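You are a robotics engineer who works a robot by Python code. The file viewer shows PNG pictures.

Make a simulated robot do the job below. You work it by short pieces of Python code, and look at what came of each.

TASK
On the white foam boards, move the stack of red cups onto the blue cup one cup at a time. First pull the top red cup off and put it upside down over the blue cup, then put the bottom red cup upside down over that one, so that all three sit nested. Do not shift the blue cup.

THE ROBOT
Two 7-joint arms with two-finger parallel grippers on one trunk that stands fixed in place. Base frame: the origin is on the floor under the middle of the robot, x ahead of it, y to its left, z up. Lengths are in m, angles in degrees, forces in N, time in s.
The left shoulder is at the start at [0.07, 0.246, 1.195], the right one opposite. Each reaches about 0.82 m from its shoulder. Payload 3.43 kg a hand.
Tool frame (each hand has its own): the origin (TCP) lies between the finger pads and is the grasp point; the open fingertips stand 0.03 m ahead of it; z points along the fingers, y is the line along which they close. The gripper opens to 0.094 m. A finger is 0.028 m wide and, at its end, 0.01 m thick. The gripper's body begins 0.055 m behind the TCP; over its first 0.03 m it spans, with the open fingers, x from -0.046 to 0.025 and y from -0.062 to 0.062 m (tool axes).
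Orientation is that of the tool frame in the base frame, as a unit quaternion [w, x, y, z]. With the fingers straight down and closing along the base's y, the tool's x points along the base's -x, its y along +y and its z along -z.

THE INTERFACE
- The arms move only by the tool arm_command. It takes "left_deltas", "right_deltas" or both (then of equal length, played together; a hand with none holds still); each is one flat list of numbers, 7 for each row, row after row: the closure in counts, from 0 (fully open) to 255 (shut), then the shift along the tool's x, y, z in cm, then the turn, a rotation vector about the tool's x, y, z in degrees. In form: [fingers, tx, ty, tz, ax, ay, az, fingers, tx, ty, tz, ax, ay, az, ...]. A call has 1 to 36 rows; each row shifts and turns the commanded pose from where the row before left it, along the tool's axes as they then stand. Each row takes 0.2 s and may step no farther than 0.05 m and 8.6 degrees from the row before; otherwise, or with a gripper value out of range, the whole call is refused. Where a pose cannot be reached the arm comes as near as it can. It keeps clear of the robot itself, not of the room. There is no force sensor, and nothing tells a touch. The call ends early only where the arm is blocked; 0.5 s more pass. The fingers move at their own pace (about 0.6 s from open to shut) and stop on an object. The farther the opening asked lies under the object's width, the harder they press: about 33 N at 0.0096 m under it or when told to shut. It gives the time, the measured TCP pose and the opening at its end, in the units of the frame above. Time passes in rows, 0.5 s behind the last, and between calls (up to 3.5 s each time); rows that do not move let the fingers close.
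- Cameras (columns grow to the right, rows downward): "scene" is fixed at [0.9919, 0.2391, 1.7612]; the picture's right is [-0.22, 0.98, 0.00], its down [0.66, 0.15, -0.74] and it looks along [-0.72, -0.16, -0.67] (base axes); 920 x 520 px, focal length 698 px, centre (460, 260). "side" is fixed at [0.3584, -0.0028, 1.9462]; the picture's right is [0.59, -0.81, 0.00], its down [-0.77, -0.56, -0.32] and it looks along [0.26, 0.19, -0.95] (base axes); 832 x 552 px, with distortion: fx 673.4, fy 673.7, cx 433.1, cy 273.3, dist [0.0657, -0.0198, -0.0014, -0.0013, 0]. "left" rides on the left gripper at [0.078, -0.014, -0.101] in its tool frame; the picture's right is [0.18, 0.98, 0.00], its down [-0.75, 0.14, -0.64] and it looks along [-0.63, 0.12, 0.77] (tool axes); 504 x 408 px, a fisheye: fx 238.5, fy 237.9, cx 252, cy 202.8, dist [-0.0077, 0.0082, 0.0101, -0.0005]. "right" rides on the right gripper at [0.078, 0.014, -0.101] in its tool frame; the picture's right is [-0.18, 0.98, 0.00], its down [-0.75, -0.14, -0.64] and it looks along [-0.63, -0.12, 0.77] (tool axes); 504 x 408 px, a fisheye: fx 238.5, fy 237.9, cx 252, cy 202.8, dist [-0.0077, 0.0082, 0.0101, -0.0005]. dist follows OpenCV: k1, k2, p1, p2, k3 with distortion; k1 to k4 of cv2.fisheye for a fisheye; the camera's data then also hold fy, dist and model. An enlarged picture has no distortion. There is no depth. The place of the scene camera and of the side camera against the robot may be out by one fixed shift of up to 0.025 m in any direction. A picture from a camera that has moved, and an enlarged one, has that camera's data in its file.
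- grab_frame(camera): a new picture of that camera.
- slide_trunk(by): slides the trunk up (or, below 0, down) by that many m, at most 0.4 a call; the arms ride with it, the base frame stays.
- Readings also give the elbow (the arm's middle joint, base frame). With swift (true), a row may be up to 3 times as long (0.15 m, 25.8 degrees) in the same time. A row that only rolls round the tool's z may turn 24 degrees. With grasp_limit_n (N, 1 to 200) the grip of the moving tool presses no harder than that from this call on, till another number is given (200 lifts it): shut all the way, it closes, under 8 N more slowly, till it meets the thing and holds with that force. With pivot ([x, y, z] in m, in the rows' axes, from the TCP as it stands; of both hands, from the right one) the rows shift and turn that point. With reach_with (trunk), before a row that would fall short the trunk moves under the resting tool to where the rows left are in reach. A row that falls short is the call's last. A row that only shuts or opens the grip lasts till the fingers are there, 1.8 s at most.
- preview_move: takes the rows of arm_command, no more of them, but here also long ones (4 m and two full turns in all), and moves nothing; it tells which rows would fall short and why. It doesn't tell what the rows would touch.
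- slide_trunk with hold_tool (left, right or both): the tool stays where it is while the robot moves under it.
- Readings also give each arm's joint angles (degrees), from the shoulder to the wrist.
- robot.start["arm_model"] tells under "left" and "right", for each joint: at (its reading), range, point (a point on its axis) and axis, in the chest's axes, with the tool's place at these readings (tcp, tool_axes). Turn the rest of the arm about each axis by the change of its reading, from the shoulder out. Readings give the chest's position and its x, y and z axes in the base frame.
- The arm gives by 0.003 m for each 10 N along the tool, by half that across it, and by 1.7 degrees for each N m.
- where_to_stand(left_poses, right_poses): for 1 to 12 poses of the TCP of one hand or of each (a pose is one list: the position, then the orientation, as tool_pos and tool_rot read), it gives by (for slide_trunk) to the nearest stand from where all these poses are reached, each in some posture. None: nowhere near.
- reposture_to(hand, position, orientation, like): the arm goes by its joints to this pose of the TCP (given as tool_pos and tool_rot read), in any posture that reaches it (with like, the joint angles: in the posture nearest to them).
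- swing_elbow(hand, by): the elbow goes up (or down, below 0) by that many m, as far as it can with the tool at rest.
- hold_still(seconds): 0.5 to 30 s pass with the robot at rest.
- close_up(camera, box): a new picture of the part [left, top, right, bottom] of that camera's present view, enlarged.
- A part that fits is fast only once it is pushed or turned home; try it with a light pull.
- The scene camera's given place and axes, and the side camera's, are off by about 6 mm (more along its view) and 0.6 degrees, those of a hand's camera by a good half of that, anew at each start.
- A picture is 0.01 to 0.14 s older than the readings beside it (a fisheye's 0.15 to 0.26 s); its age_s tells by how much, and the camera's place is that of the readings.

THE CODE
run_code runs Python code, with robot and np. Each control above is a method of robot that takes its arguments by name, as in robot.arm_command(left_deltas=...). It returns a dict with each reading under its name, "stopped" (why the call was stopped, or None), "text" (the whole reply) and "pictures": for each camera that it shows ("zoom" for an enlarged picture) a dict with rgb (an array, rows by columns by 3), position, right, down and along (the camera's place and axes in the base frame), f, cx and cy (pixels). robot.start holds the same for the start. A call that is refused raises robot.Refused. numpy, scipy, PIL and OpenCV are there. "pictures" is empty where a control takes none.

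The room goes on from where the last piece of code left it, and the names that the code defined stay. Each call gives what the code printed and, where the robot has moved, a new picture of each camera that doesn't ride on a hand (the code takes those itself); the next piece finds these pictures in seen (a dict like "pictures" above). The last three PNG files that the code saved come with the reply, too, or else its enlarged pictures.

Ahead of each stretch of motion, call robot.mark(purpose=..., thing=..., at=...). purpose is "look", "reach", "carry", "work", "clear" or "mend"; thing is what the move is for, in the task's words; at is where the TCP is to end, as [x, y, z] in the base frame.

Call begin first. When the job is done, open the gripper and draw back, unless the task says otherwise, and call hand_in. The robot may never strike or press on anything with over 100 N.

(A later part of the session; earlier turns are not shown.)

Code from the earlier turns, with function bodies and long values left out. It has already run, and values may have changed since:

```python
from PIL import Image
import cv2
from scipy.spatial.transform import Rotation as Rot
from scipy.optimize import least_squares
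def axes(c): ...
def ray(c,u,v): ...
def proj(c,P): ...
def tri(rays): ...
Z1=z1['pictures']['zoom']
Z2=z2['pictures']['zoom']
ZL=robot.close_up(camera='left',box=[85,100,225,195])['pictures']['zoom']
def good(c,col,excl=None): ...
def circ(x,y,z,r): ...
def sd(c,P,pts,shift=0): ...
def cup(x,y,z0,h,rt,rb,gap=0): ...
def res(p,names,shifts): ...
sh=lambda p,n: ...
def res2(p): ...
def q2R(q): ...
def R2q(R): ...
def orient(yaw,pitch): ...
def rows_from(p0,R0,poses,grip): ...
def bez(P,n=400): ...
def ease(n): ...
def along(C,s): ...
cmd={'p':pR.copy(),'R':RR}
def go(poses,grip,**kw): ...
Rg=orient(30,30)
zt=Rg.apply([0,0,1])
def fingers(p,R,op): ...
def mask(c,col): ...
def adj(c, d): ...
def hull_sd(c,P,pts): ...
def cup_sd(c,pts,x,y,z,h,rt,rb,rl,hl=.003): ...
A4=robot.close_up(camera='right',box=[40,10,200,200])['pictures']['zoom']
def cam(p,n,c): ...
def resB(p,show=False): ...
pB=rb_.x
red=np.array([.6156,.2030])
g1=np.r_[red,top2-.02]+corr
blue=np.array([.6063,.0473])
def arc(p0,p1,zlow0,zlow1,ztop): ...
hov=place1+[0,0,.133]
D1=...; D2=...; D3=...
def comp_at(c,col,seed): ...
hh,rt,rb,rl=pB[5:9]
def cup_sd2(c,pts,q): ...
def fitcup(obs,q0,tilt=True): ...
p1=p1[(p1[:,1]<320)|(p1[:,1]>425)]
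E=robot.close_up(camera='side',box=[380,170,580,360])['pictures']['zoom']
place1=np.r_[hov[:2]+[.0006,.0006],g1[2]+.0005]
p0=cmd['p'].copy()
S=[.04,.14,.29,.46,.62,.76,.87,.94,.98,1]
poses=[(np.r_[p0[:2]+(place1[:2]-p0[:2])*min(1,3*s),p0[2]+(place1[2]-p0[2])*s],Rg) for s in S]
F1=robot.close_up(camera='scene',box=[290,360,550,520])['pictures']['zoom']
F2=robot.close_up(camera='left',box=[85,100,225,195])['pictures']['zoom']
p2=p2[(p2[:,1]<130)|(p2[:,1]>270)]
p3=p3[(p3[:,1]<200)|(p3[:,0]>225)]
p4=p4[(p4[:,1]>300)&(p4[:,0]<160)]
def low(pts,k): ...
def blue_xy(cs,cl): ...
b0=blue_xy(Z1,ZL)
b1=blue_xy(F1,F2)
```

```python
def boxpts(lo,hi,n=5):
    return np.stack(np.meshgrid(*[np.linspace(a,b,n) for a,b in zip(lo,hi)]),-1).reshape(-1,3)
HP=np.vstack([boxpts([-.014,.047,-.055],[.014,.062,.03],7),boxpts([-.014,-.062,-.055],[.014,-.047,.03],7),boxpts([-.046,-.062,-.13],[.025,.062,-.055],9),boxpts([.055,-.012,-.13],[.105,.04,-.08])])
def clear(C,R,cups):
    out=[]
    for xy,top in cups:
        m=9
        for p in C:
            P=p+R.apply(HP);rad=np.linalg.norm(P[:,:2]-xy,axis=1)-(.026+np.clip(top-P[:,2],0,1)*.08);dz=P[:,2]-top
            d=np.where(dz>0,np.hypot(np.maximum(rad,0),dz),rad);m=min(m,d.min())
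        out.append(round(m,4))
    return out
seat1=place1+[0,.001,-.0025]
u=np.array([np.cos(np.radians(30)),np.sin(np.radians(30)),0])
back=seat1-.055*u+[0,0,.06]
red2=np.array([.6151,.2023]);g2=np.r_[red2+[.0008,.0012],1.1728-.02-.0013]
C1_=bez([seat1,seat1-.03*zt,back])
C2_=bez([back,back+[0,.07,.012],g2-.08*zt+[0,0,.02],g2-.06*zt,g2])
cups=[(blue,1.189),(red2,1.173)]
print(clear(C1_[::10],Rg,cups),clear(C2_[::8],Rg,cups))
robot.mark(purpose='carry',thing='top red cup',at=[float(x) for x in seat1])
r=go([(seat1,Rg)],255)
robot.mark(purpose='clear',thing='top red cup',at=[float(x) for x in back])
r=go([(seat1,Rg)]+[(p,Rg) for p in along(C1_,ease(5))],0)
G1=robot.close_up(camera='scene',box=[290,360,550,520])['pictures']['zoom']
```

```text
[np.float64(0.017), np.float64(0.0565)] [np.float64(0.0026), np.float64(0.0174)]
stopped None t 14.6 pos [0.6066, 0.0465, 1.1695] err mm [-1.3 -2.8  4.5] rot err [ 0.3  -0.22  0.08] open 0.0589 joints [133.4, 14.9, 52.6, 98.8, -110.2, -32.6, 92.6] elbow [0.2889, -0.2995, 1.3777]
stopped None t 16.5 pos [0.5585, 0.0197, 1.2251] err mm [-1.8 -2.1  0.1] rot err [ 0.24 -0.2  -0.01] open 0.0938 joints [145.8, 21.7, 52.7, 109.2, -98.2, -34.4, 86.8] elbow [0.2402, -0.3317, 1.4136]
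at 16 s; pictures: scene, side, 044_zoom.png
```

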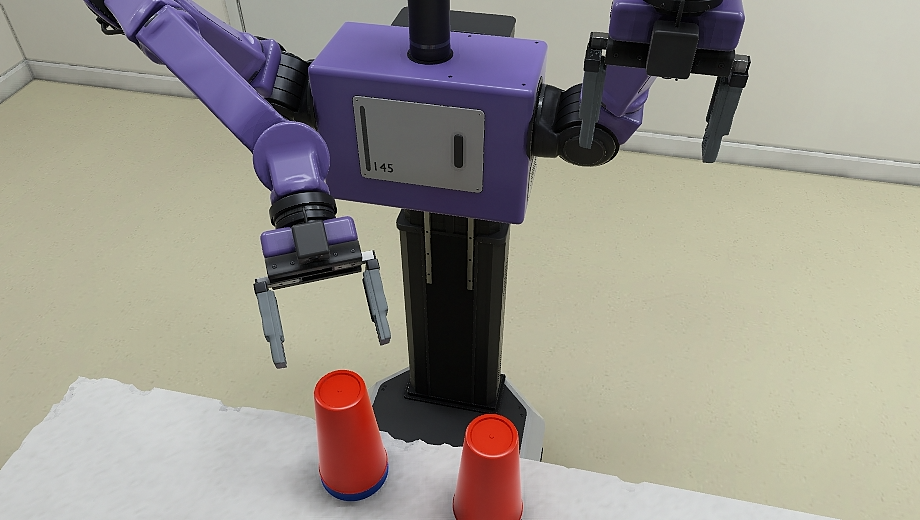

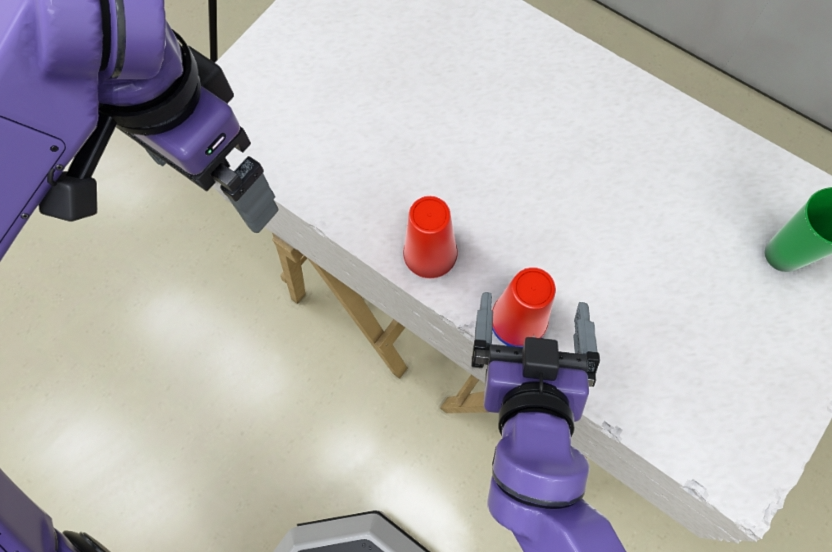

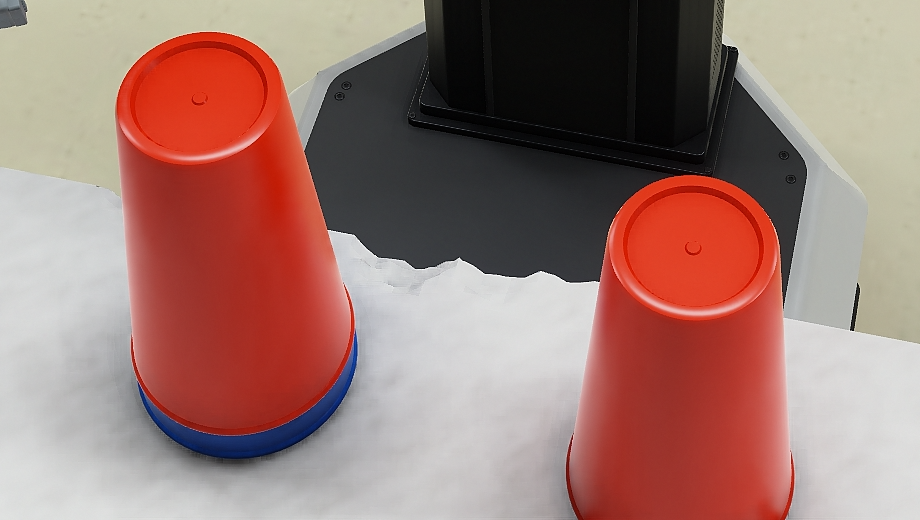

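```python
b2=blue_xy(G1,robot.close_up(camera='left',box=[85,100,225,195])['pictures']['zoom']);print((b2-b0)*1000)
q=fitcup([('scene',G1,comp_at(G1,'red',(240,300))),('side',(E2:=robot.close_up(camera='side',box=[380,170,580,360])['pictures']['zoom']),(lambda p:p[p[:,1]<420])(comp_at(E2,'red',(570,350))))],np.r_[blue,1.054])
for dz,dx,k in [(.02,-.01,.10),(.03,-.015,.11),(.025,-.02,.12)]:
    C2_=bez([back,back+[dx,.08,dz],g2-k*zt+[0,.02,.035],g2-.07*zt,g2])
    print(clear(C2_[::8],Rg,cups),clear(C2_[:280:8],Rg,cups))
```

```text
[-0.39158886 -0.92285971]
mouth [0.6058 0.0464 1.054 ] top [0.606  0.0463 1.1885] tilt [0.05 0.1 ] med res [np.float64(0.47), np.float64(0.53)]
[np.float64(0.0152), np.float64(0.017)] [np.float64(0.0152), np.float64(0.0309)]
[np.float64(0.0183), np.float64(0.017)] [np.float64(0.0183), np.float64(0.0334)]
[np.float64(0.0173), np.float64(0.017)] [np.float64(0.0173), np.float64(0.0355)]
at 16 s; pictures: 046_zoom.png, 047_zoom.png
```

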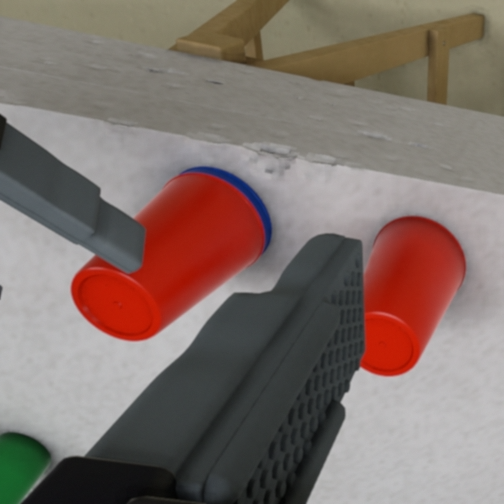

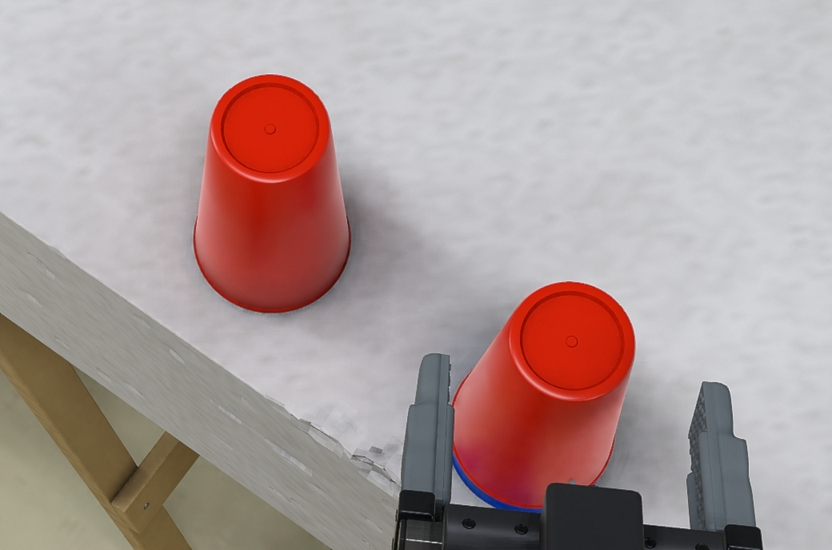

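```python
C2_=bez([back,back+[-.015,.08,.03],g2-.11*zt+[0,.02,.035],g2-.07*zt,g2])
n=13
poses=[(p,Rg) for p in along(C2_,ease(n))]+[(g2,Rg)]*2
pv=robot.preview_move(right_deltas=rows_from(cmd['p'],cmd['R'],poses,0));print(pv['text'])
if 'every row is in reach' in pv['text']:
    robot.mark(purpose='reach',thing='bottom red cup',at=[float(x) for x in g2])
    r=go(poses,[0]*(n-2)+[20,40,40,255],grasp_limit_n=10);rG2=r
    H1=robot.close_up(camera='right',box=[130,0,370,280])['pictures']['zoom']
    H2=robot.close_up(camera='scene',box=[290,360,550,520])['pictures']['zoom']
```

```text
every row is in reach
stopped None t 21.5 pos [0.6141, 0.2017, 1.1533] err mm [-1.8 -1.8  1.8] rot err [-0.01  0.09  0.17] open 0.0588 joints [125.6, -13.8, 54.6, 69.4, -94.3, -35.0, 87.7] elbow [0.3032, -0.1571, 1.3383]
at 22 s; pictures: scene, side, 050_zoom.png, 051_zoom.png
```

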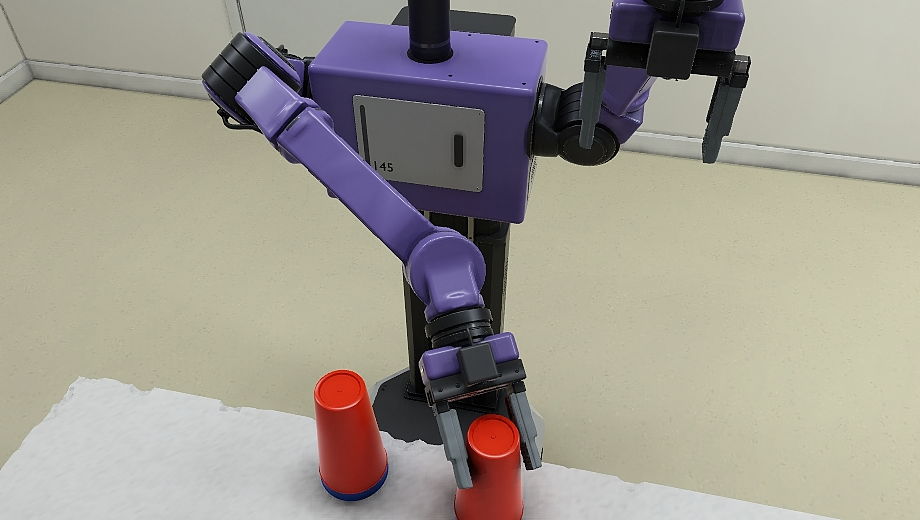

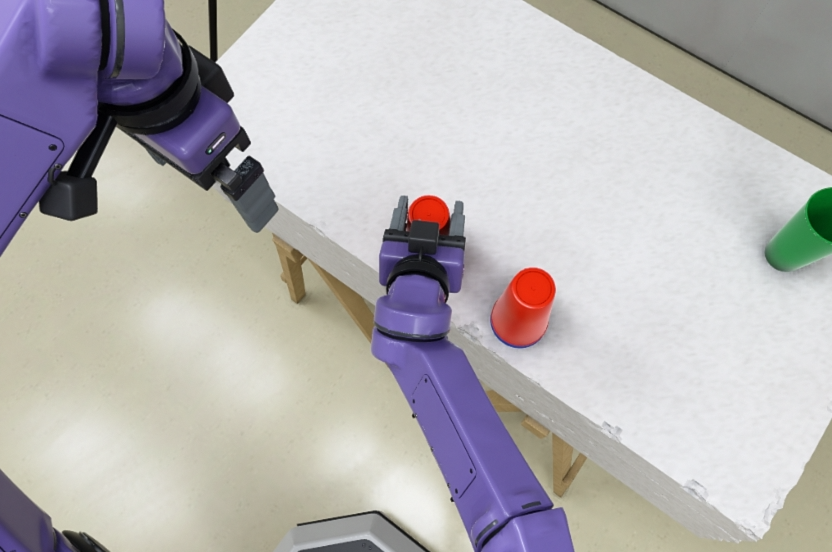

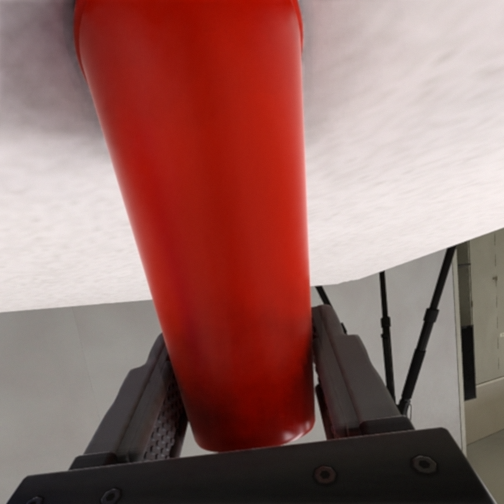

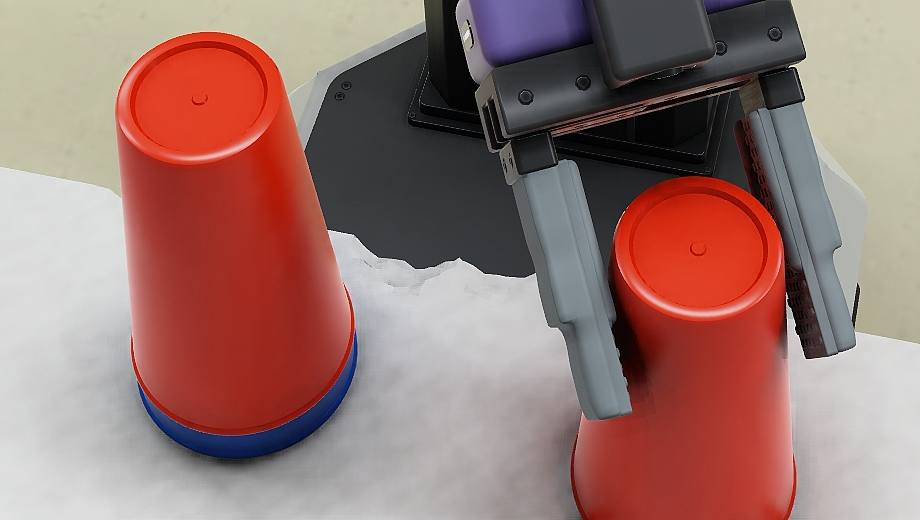

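```python
hov2=np.r_[place1[:2]+[-.0004,.0008],g2[2]+.164]
C=bez([g2,g2+[0,0,.15],g2+[0,-.02,.205],hov2+[0,.012,.04],hov2])
mouth=C-[0,0,g2[2]-1.038];d=np.linalg.norm(mouth[:,:2]-hov2[:2],axis=1)
print('lowest rim near stack',mouth[(d<.085)&(d>.004),2].min(),'top',C[:,2].max())
poses=[(p,Rg) for p in along(C,ease(14))]
pv=robot.preview_move(right_deltas=rows_from(cmd['p'],cmd['R'],poses,255));print(pv['text'])
place2=np.r_[hov2[:2],g2[2]+2*.0156]
if 'every row is in reach' in pv['text'] and mouth[(d<.085)&(d>.004),2].min()>1.2:
    robot.mark(purpose='carry',thing='bottom red cup',at=[float(x) for x in place2])
    r=go(poses,255);rH2=r
    J1=robot.close_up(camera='right',box=[130,0,370,280])['pictures']['zoom']
    J2=robot.close_up(camera='scene',box=[240,240,500,510])['pictures']['zoom']
    J3=robot.close_up(camera='left',box=[55,100,205,225])['pictures']['zoom']
```

```text
lowest rim near stack 1.2097627703900369 top 1.3404268483396318
every row is in reach
stopped None t 25.0 pos [0.6062, 0.0483, 1.3155] err mm [-1.3 -0.8  0. ] rot err [ 0.03 -0.16  0.11] open 0.0266 joints [136.9, 17.9, 67.1, 86.2, -74.1, -46.3, 60.6] elbow [0.2701, -0.3073, 1.3938]
at 26 s; pictures: scene, side, 055_zoom.png, 056_zoom.png, 057_zoom.png
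```

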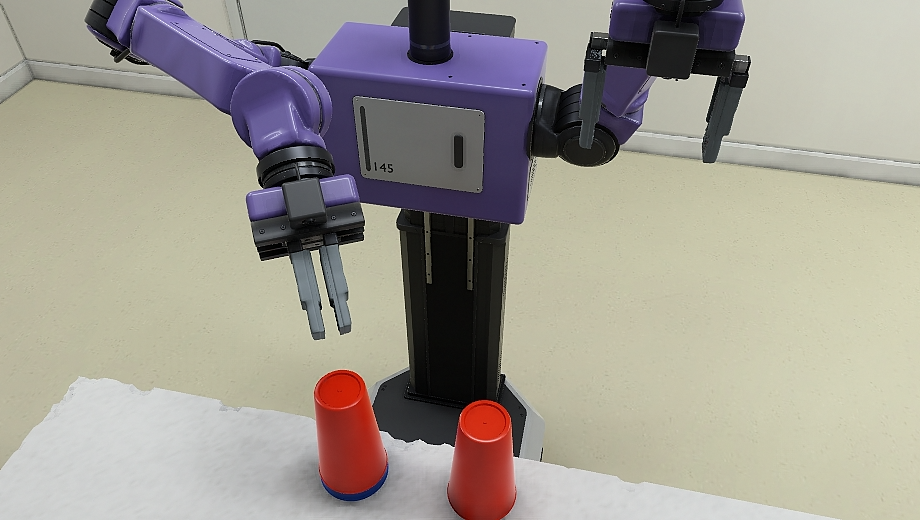

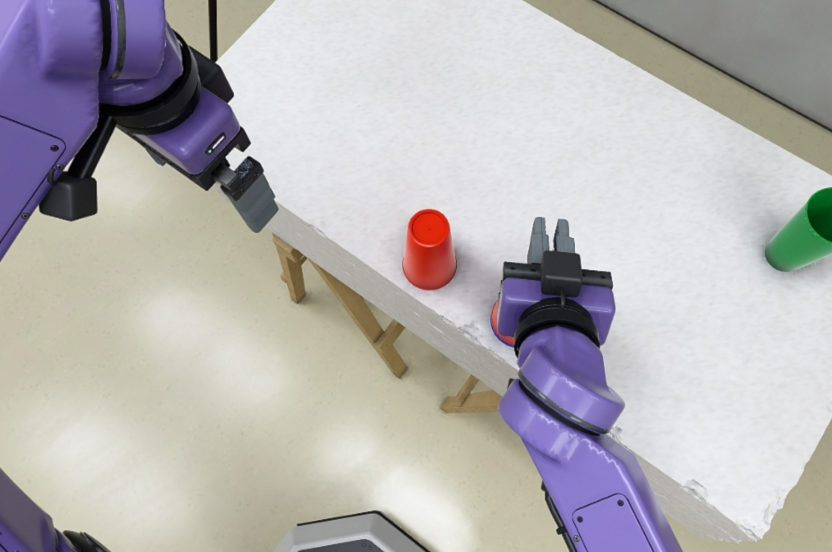

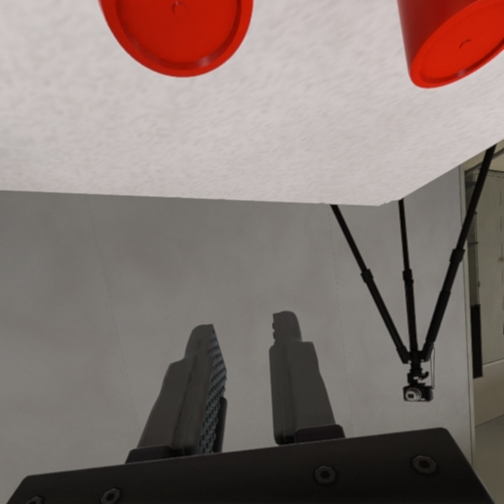

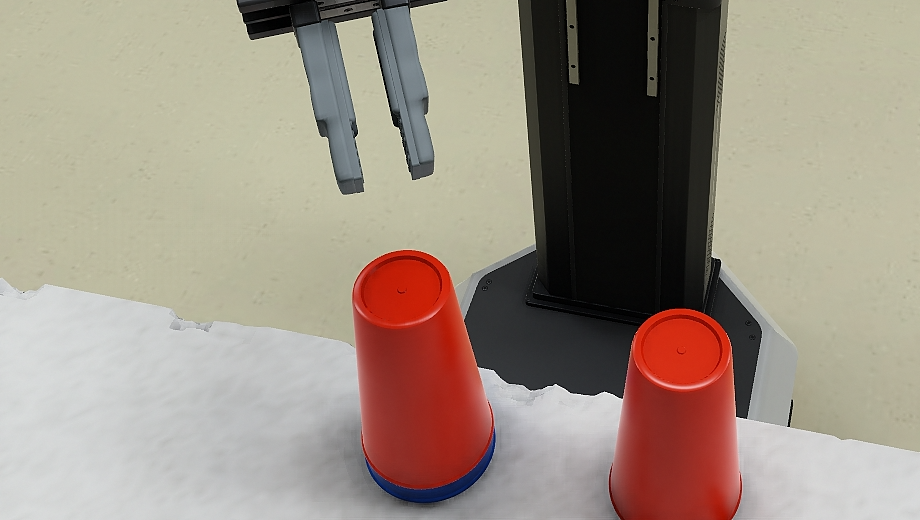

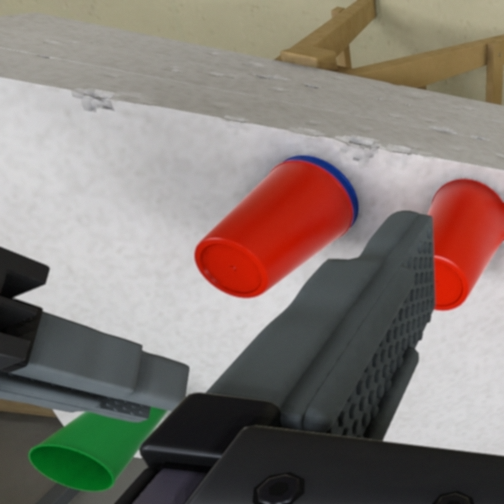

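```python
print(r['text'])
g=robot.grab_frame(camera='right');print(g['text'])
K1=robot.close_up(camera='scene',box=[290,360,550,520])['pictures']['zoom']
K2=robot.close_up(camera='side',box=[380,170,580,360])['pictures']['zoom']
K3=robot.close_up(camera='left',box=[85,100,225,195])['pictures']['zoom']
p4=comp_at(K3,'red',(415,240));p4=p4[(p4[:,0]>372)|(p4[:,1]<215)]
q2=fitcup([('scene',K1,comp_at(K1,'red',(670,350))),('side',K2,comp_at(K2,'red',(270,260))),('left',K3,p4)],np.r_[red2-[.02,.01],1.038],True)
print('blue shift mm',(blue_xy(K1,K3)-b0)*1000)
```

```text
t: 25.0
left_tool_pos: [0.4489, 0.3013, 1.438]
left_tool_rot: [0.0, 0.001, 1.0, 0.0]
left_opening: 0.094
left_joint angles: [165.2, 21.6, 28.5, 56.2, 80.2, 160.0, 120.0]
left_elbow: [0.165, 0.34, 1.4538]
right_tool_pos: [0.6062, 0.0483, 1.3155]
right_tool_rot: [0.484, -0.223, 0.836, 0.13]
right_opening: 0.0266
right_joint angles: [136.9, 17.9, 67.1, 86.2, -74.1, -46.3, 60.6]
right_elbow: [0.2701, -0.3073, 1.3938]
right joints allow a turn about the tool's z of: [200.0, -230.0]
trunk travel left (down, up): [-0.775, 0.065]
chest position: [-0.0007, 0.0, 1.1951]
chest axes: [[1.0, 0.0, 0.0], [0.0, 1.0, -0.0001], [0.0, 0.0001, 1.0]]
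taken
mouth [0.6005 0.1928 1.0385] top [0.6003 0.1926 1.1729] tilt [ 0.09 -0.09] med res [np.float64(0.73), np.float64(0.38), np.float64(0.42)]
blue shift mm [-0.39568829 -0.94977296]
at 26 s; pictures: 060_zoom.png, 061_zoom.png, 062_zoom.png
```

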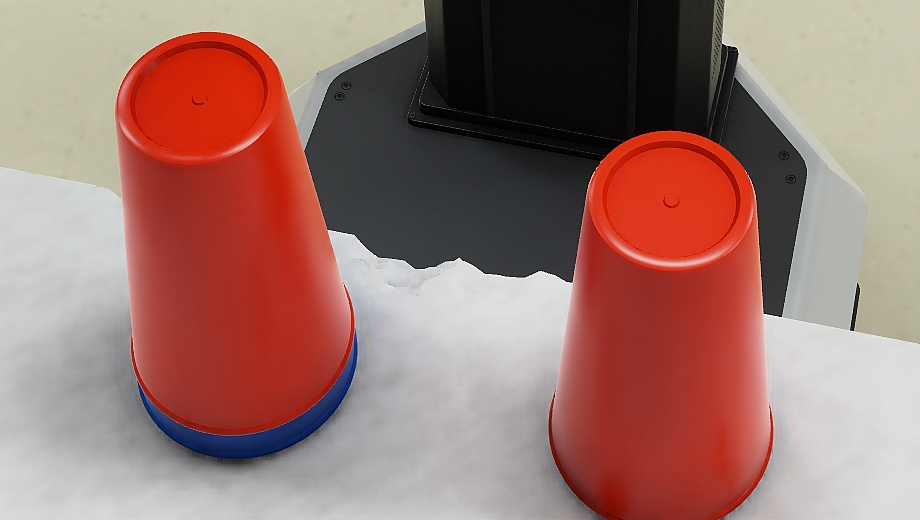

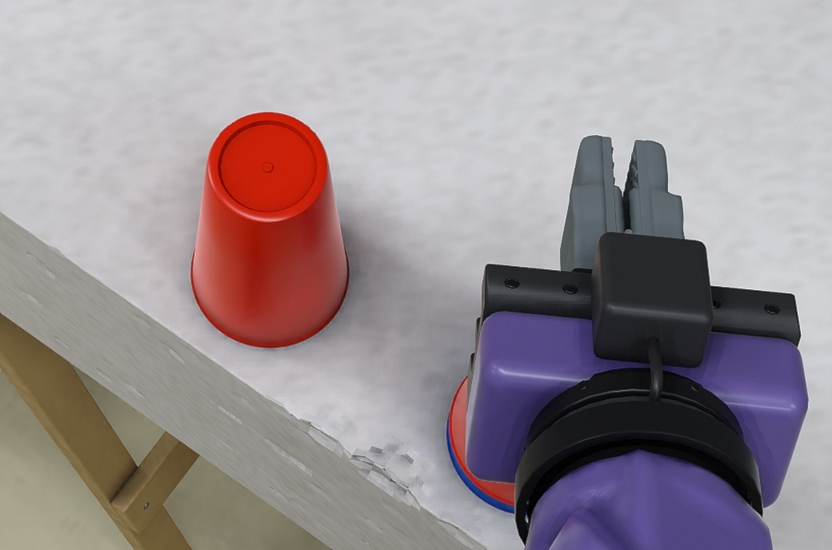

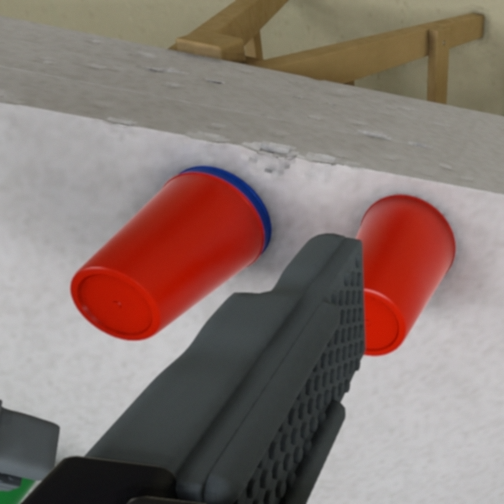

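```python
red2=q2[:2].copy();dg=.035
g3=np.r_[red2+[.0010,.0026],1.1729-dg-.0015]
p0=cmd['p'].copy()
C3=bez([p0,p0+[-.05,.06,-.01],g3-.11*zt+[0,.015,.04],g3-.07*zt,g3])
cups=[(blue,1.189),(red2,1.173)]
cl=clear(C3[::8],Rg,cups);print(cl)
n=13
poses=[(p,Rg) for p in along(C3,ease(n))]+[(g3,Rg)]*2
pv=robot.preview_move(right_deltas=rows_from(cmd['p'],cmd['R'],poses,0));print(pv['text'])
if 'every row is in reach' in pv['text'] and min(cl)>.011:
    robot.mark(purpose='mend',thing='bottom red cup',at=[float(x) for x in g3])
    r=go(poses,[0]*(n-2)+[15,30,30,255],grasp_limit_n=20);rG3=r
    H1=robot.close_up(camera='right',box=[130,0,370,280])['pictures']['zoom']
    H2=robot.close_up(camera='scene',box=[290,360,550,520])['pictures']['zoom']
```

```text
[np.float64(0.0339), np.float64(0.0149)]
every row is in reach
stopped None t 30.7 pos [0.6014, 0.1946, 1.1372] err mm [-0.1 -0.8  0.8] rot err [-0.   -0.06  0.13] open 0.061 joints [125.3, -11.3, 55.8, 75.5, -102.3, -37.2, 96.0] elbow [0.3067, -0.1657, 1.3425]
at 31 s; pictures: scene, side, 065_zoom.png, 066_zoom.png
```

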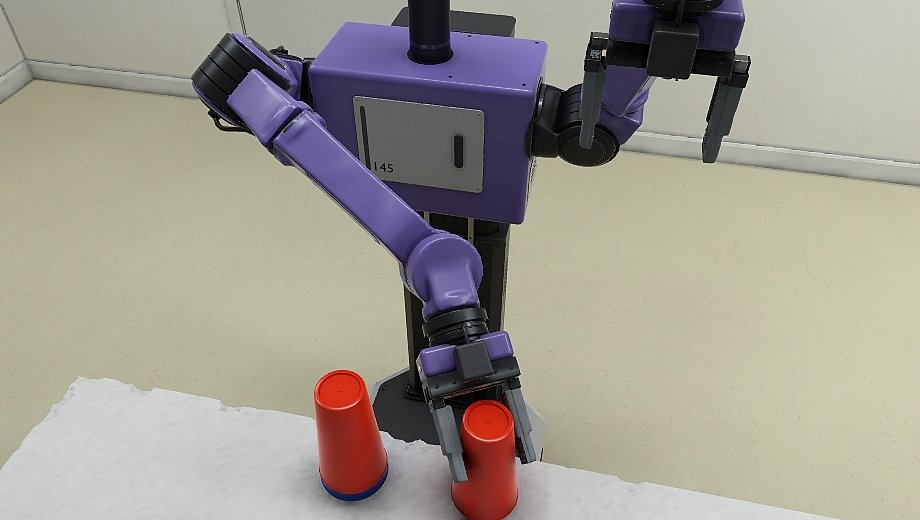

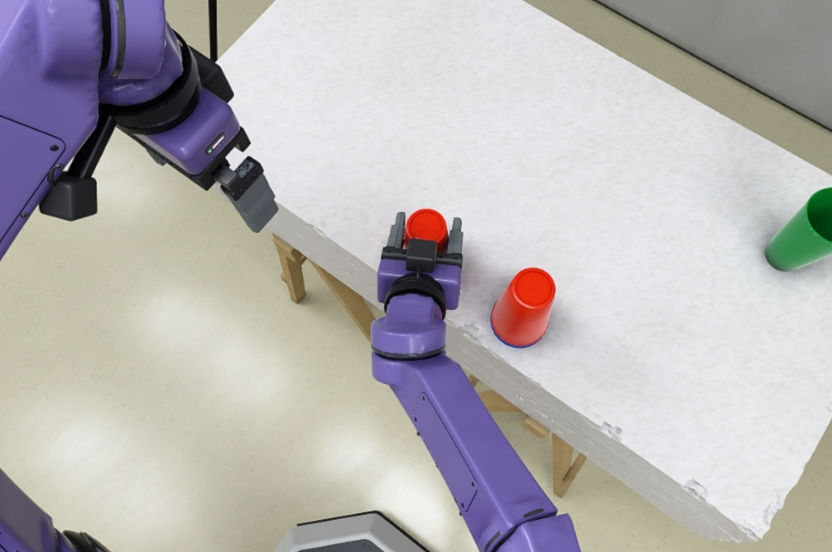

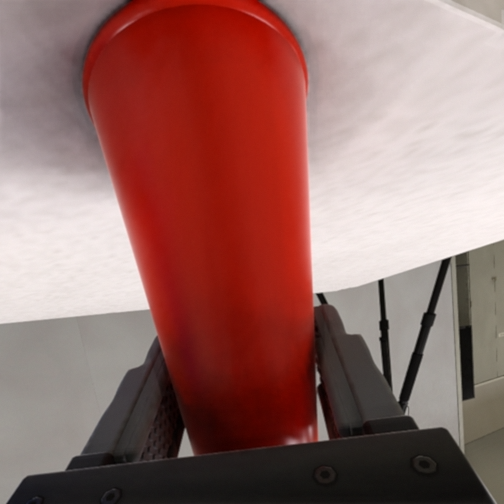

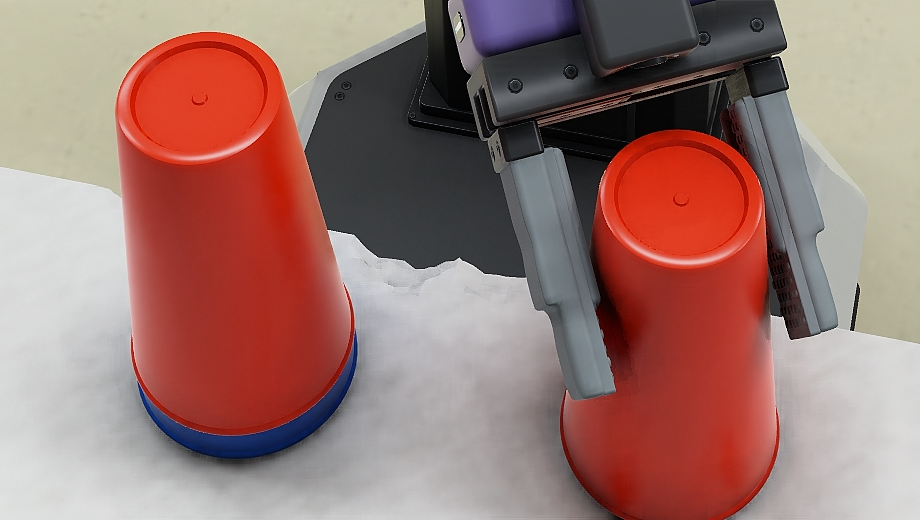

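```python
robot.mark(purpose='carry',thing='bottom red cup',at=[float(x) for x in np.r_[hov2[:2],g3[2]+.0312]])
r=go([(g3+[0,0,.025*s],Rg) for s in ease(5)],255)
M1=robot.close_up(camera='right',box=[130,0,370,280])['pictures']['zoom']
M2=robot.close_up(camera='scene',box=[290,360,550,520])['pictures']['zoom']
Image.fromarray(np.hstack([H1['rgb'],M1['rgb']])).save('cmp.png')
```

```text
stopped None t 32.0 pos [0.6015, 0.1932, 1.1621] err mm [-0.  -2.2  0.7] rot err [-0.   -0.06  0.13] open 0.0609 joints [127.6, -10.4, 57.2, 75.0, -96.7, -37.7, 90.9] elbow [0.3022, -0.1682, 1.3541]
at 32 s; pictures: scene, side, cmp.png
```

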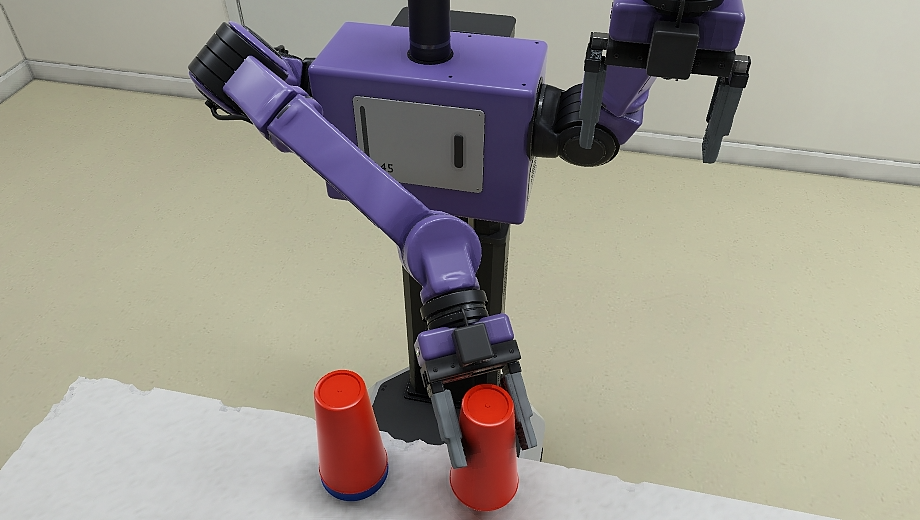

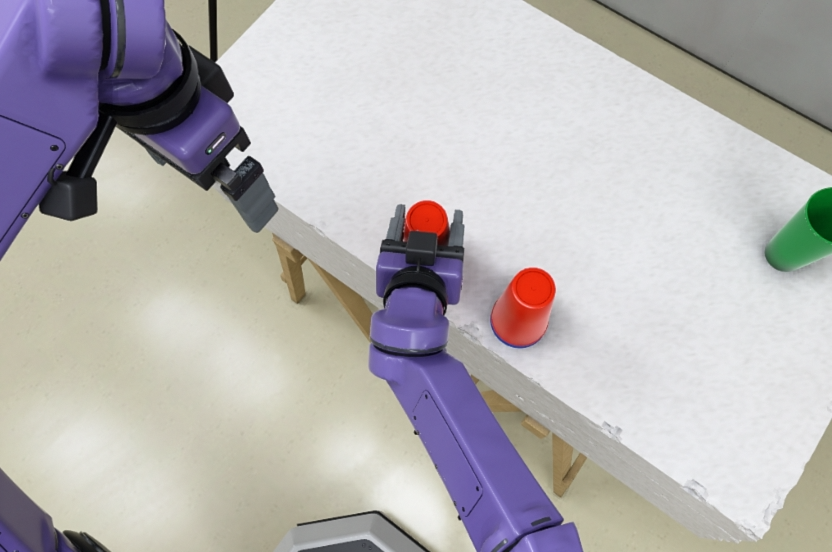

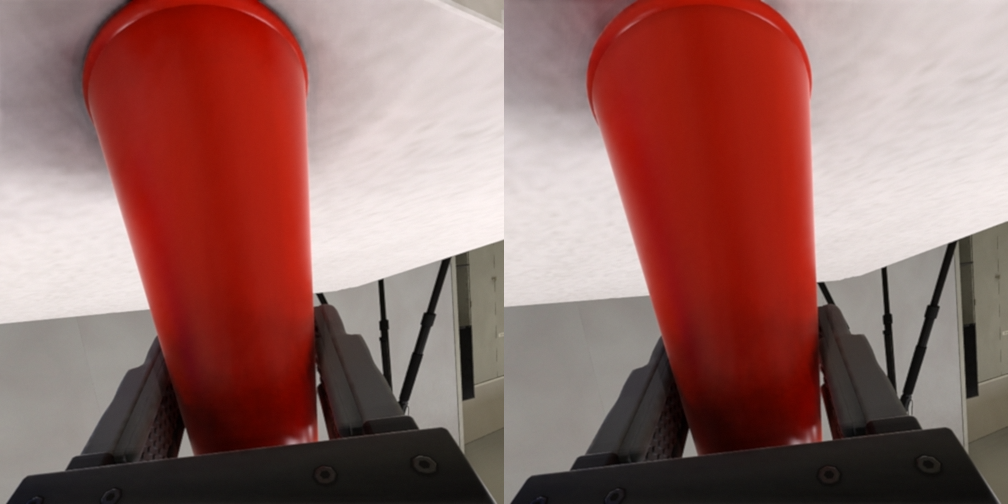

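```python
hov3=np.r_[place1[:2]+[-.0004,.0004],g3[2]+.164]
p0=cmd['p'].copy()
C=bez([p0,g3+[0,0,.16],g3+[0,-.02,.20],hov3+[0,.012,.036],hov3])
mouth=C-[0,0,g3[2]-1.038];d=np.linalg.norm(mouth[:,:2]-hov3[:2],axis=1)
lowest=mouth[(d<.085)&(d>.004),2].min();print('lowest rim near stack',lowest,'top',C[:,2].max())
poses=[(p,Rg) for p in along(C,ease(15))]
pv=robot.preview_move(right_deltas=rows_from(cmd['p'],cmd['R'],poses,255));print(pv['text'])
place2=np.r_[hov3[:2],g3[2]+2*.0156]
if 'every row is in reach' in pv['text'] and lowest>1.2:
    robot.mark(purpose='carry',thing='bottom red cup',at=[float(x) for x in place2])
    r=go(poses,255);rH2=r
    J1=robot.close_up(camera='right',box=[130,0,370,280])['pictures']['zoom']
    J2=robot.close_up(camera='scene',box=[240,240,500,510])['pictures']['zoom']
    J3=robot.close_up(camera='left',box=[55,100,205,225])['pictures']['zoom']
```

```text
lowest rim near stack 1.2089778853753426 top 1.3233350254677105
every row is in reach
stopped None t 35.4 pos [0.6073, 0.0482, 1.3009] err mm [-0.2 -0.5  0.5] rot err [-0.1  -0.09  0.18] open 0.0609 joints [135.3, 18.7, 67.6, 88.0, -78.0, -46.3, 63.4] elbow [0.2761, -0.3151, 1.3925]
at 35 s; pictures: scene, side, 074_zoom.png, 075_zoom.png, 076_zoom.png
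```

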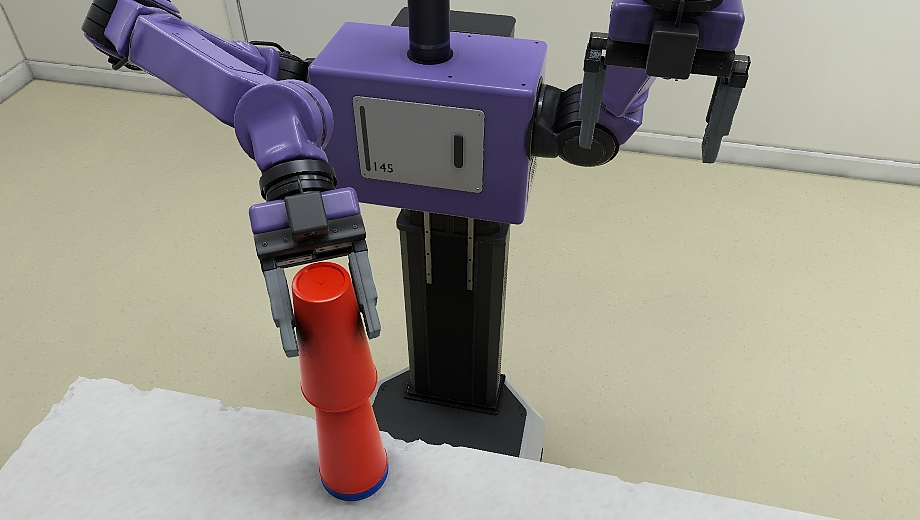

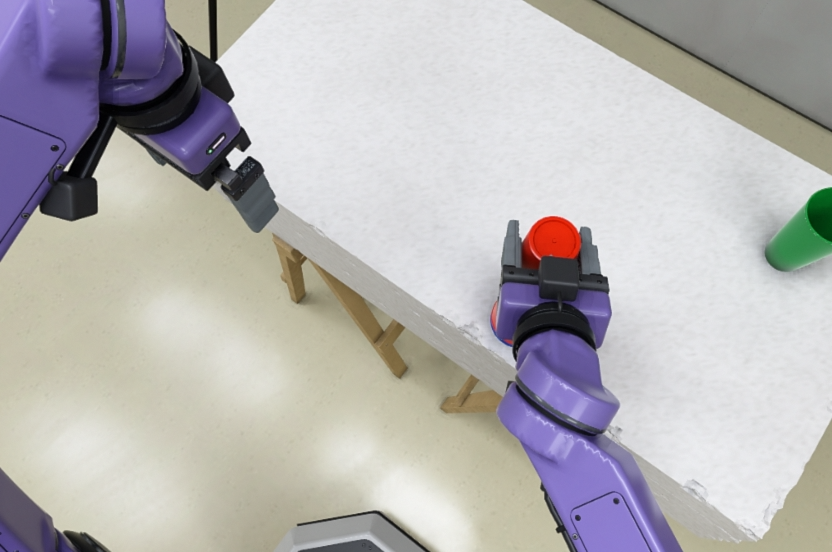

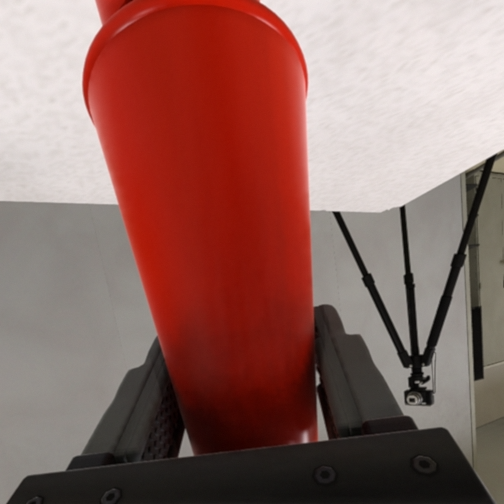

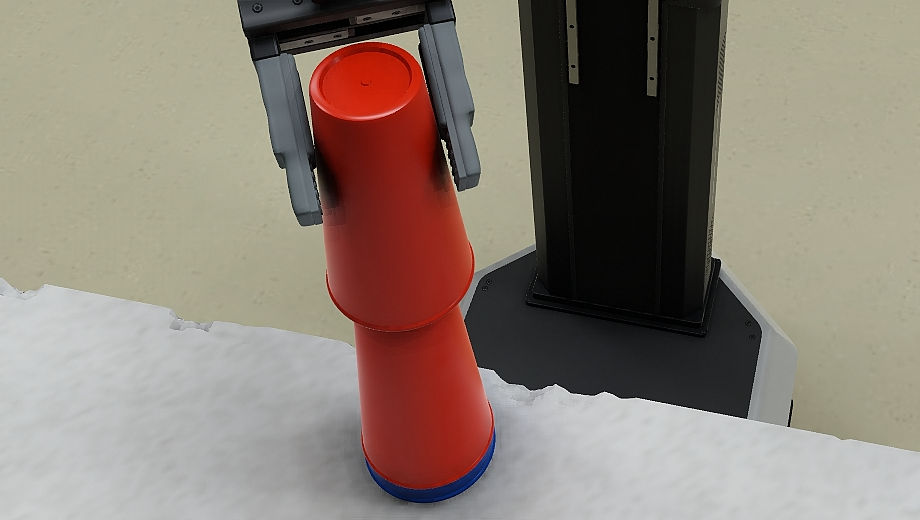

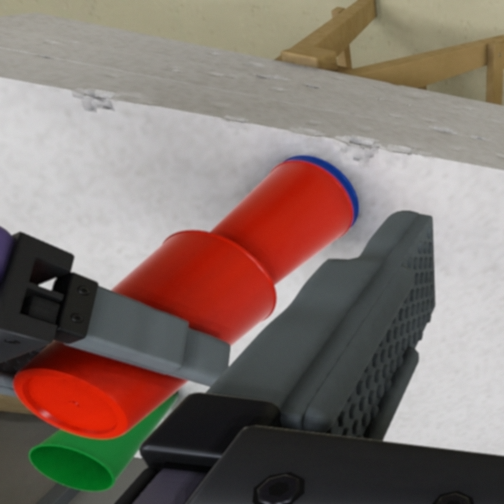

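```python
p2=comp_at(J2,'red',(390,230));p2=p2[(p2[:,1]<100)|((p2[:,1]>228)&(p2[:,1]<303))]
p3=comp_at(J3,'red',(200,280));p3=p3[((p3[:,0]<208)&(p3[:,1]<283))|((p3[:,1]>288)&(p3[:,1]<338)&(p3[:,0]>235))]
p4=comp_at(J3,'red',(75,405));p4=p4[(p4[:,1]>390)&(p4[:,0]<170)]
q=fitcup([('scene',J2,p2),('left',J3,np.vstack([p3,p4]))],np.r_[blue,1.202])
print('hand',rH2['right_tool_pos'],'cup-hand',q[:3]-np.array(rH2['right_tool_pos']))
```

```text
mouth [0.6054 0.0472 1.2033] top [0.6061 0.0462 1.3378] tilt [0.44 0.31] med res [np.float64(0.75), np.float64(0.64)]
hand [0.6073, 0.0482, 1.3009] cup-hand [-0.00191419 -0.00101088 -0.09755052]
at 35 s; pictures: none, as the robot has not moved
```

```python
place2=np.array([.6082,.0494,1.166])
p0=cmd['p'].copy()
S=[.04,.14,.29,.46,.62,.76,.87,.94,.98,1]
poses=[(np.r_[p0[:2]+(place2[:2]-p0[:2])*s,p0[2]+(place2[2]-p0[2])*s],Rg) for s in S]
robot.mark(purpose='carry',thing='bottom red cup',at=[float(x) for x in place2])
r=go(poses,255)
N1=robot.close_up(camera='scene',box=[290,345,550,505])['pictures']['zoom']
N1b=robot.close_up(camera='scene',box=[290,360,550,520])['pictures']['zoom']
N2=robot.close_up(camera='left',box=[85,100,225,195])['pictures']['zoom']
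print('blue shift mm',(blue_xy(N1b,N2)-b0)*1000)
```

```text
stopped None t 37.8 pos [0.6075, 0.0468, 1.1675] err mm [-0.7 -2.6  1.5] rot err [ 0.14 -0.08  0.08] open 0.0616 joints [127.2, 18.5, 59.4, 98.5, -109.8, -38.5, 88.5] elbow [0.3056, -0.3131, 1.3554]
blue shift mm [-0.1912417   0.09683483]
at 38 s; pictures: scene, side, 079_zoom.png, 080_zoom.png, 081_zoom.png
```

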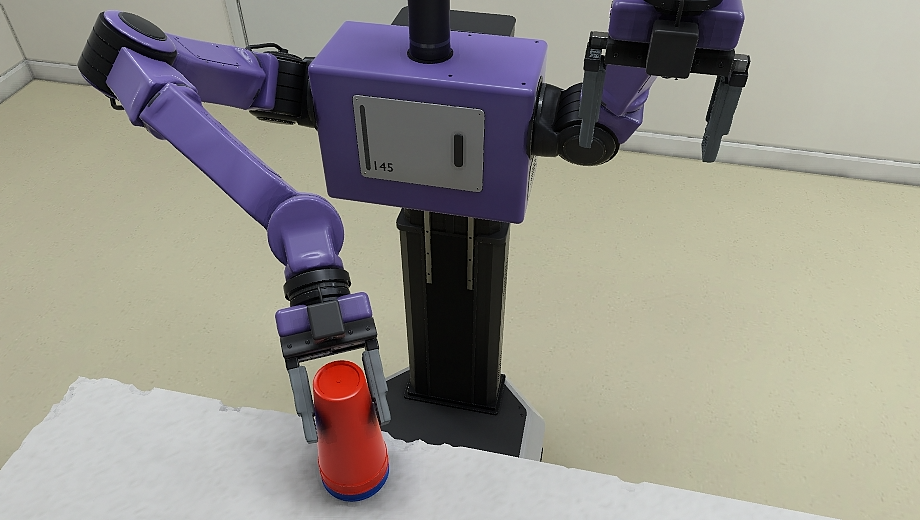

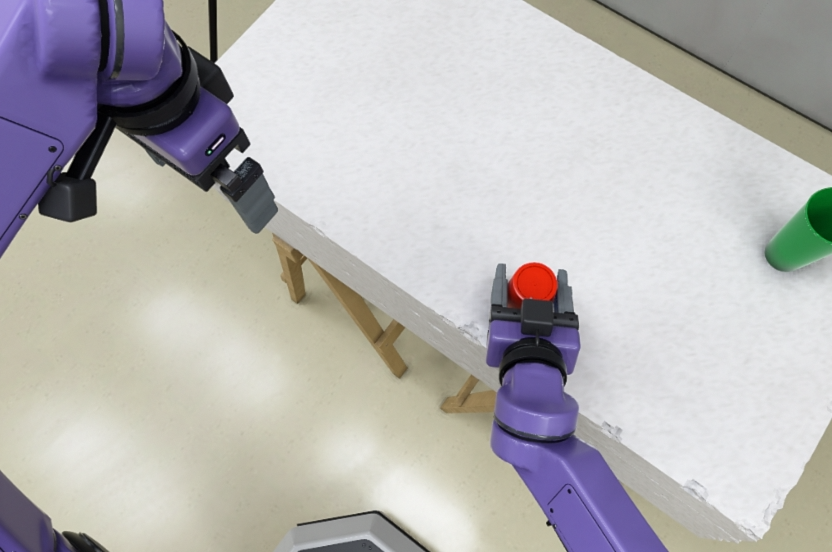

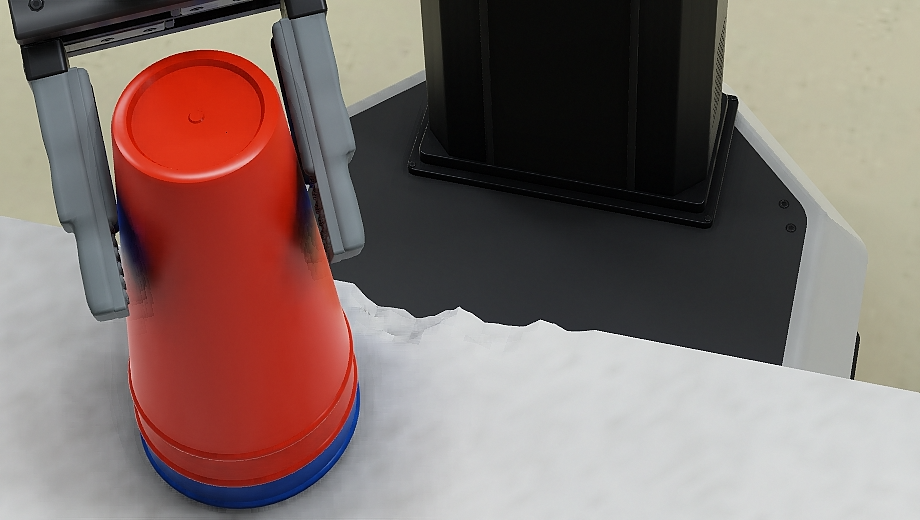

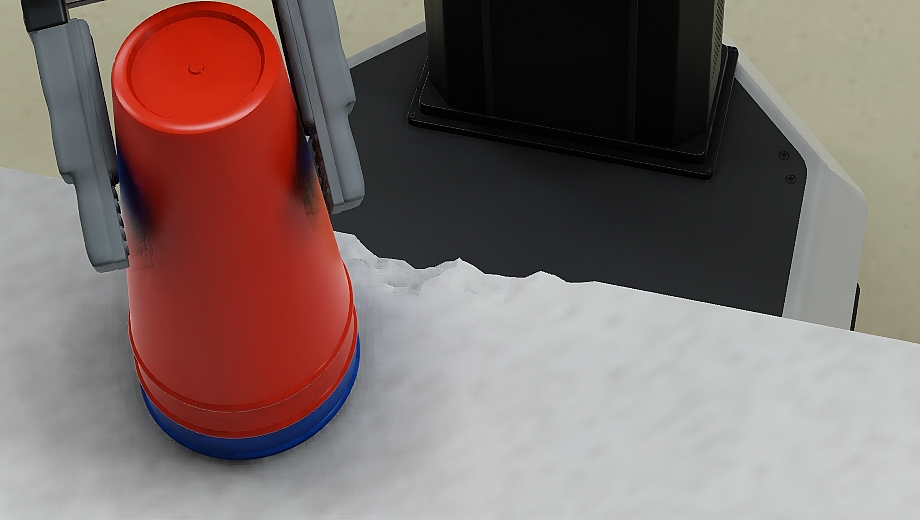

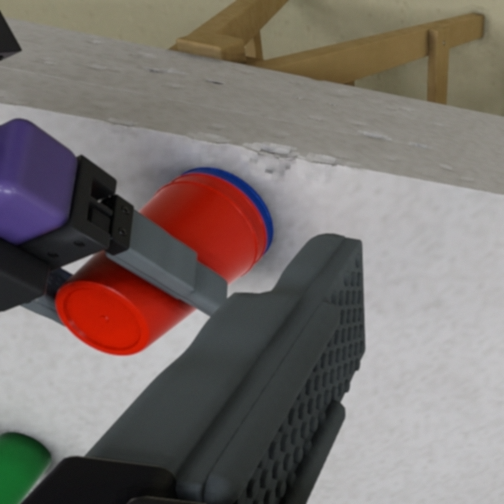

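```python
end=place2-.10*u+[0,0,.085]
C=bez([place2,place2-.06*zt,end])
print(clear(C[::10],Rg,[(blue,1.205)]))
robot.mark(purpose='clear',thing='bottom red cup',at=[float(x) for x in end])
r=go([(place2,Rg)]+[(p,Rg) for p in along(C,ease(7))],0)
P1=robot.close_up(camera='scene',box=[290,360,550,520])['pictures']['zoom']
P2=robot.close_up(camera='left',box=[85,100,225,195])['pictures']['zoom']
P3=robot.close_up(camera='scene',box=[270,345,440,515])['pictures']['zoom']
P4=robot.close_up(camera='side',box=[450,240,600,370])['pictures']['zoom']
print('blue shift mm',(blue_xy(P1,P2)-b0)*1000)
ps=comp_at(P1,'red',(230,250));pl=comp_at(P2,'red',(170,260))
q=fitcup([('scene',P1,ps[ps[:,1]<255]),('left',P2,pl[(pl[:,1]>270)|(pl[:,0]<150)])],np.r_[blue,1.0696],False)
```

```text
[np.float64(0.0107)]
stopped None t 40.3 pos [0.5216, -0.0019, 1.2516] err mm [ 0.  -1.3  0.6] rot err [ 0.04 -0.1   0.14] open 0.0937 joints [144.6, 32.8, 61.3, 116.7, -92.6, -45.3, 82.8] elbow [0.2283, -0.3814, 1.3968]
blue shift mm [-0.14431531  0.15687343]
mouth [0.6065 0.0474 1.0698] top [0.6065 0.0474 1.2042] tilt [0. 0.] med res [np.float64(0.53), np.float64(0.34)]
at 40 s; pictures: scene, side, 085_zoom.png, 086_zoom.png, 087_zoom.png
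```

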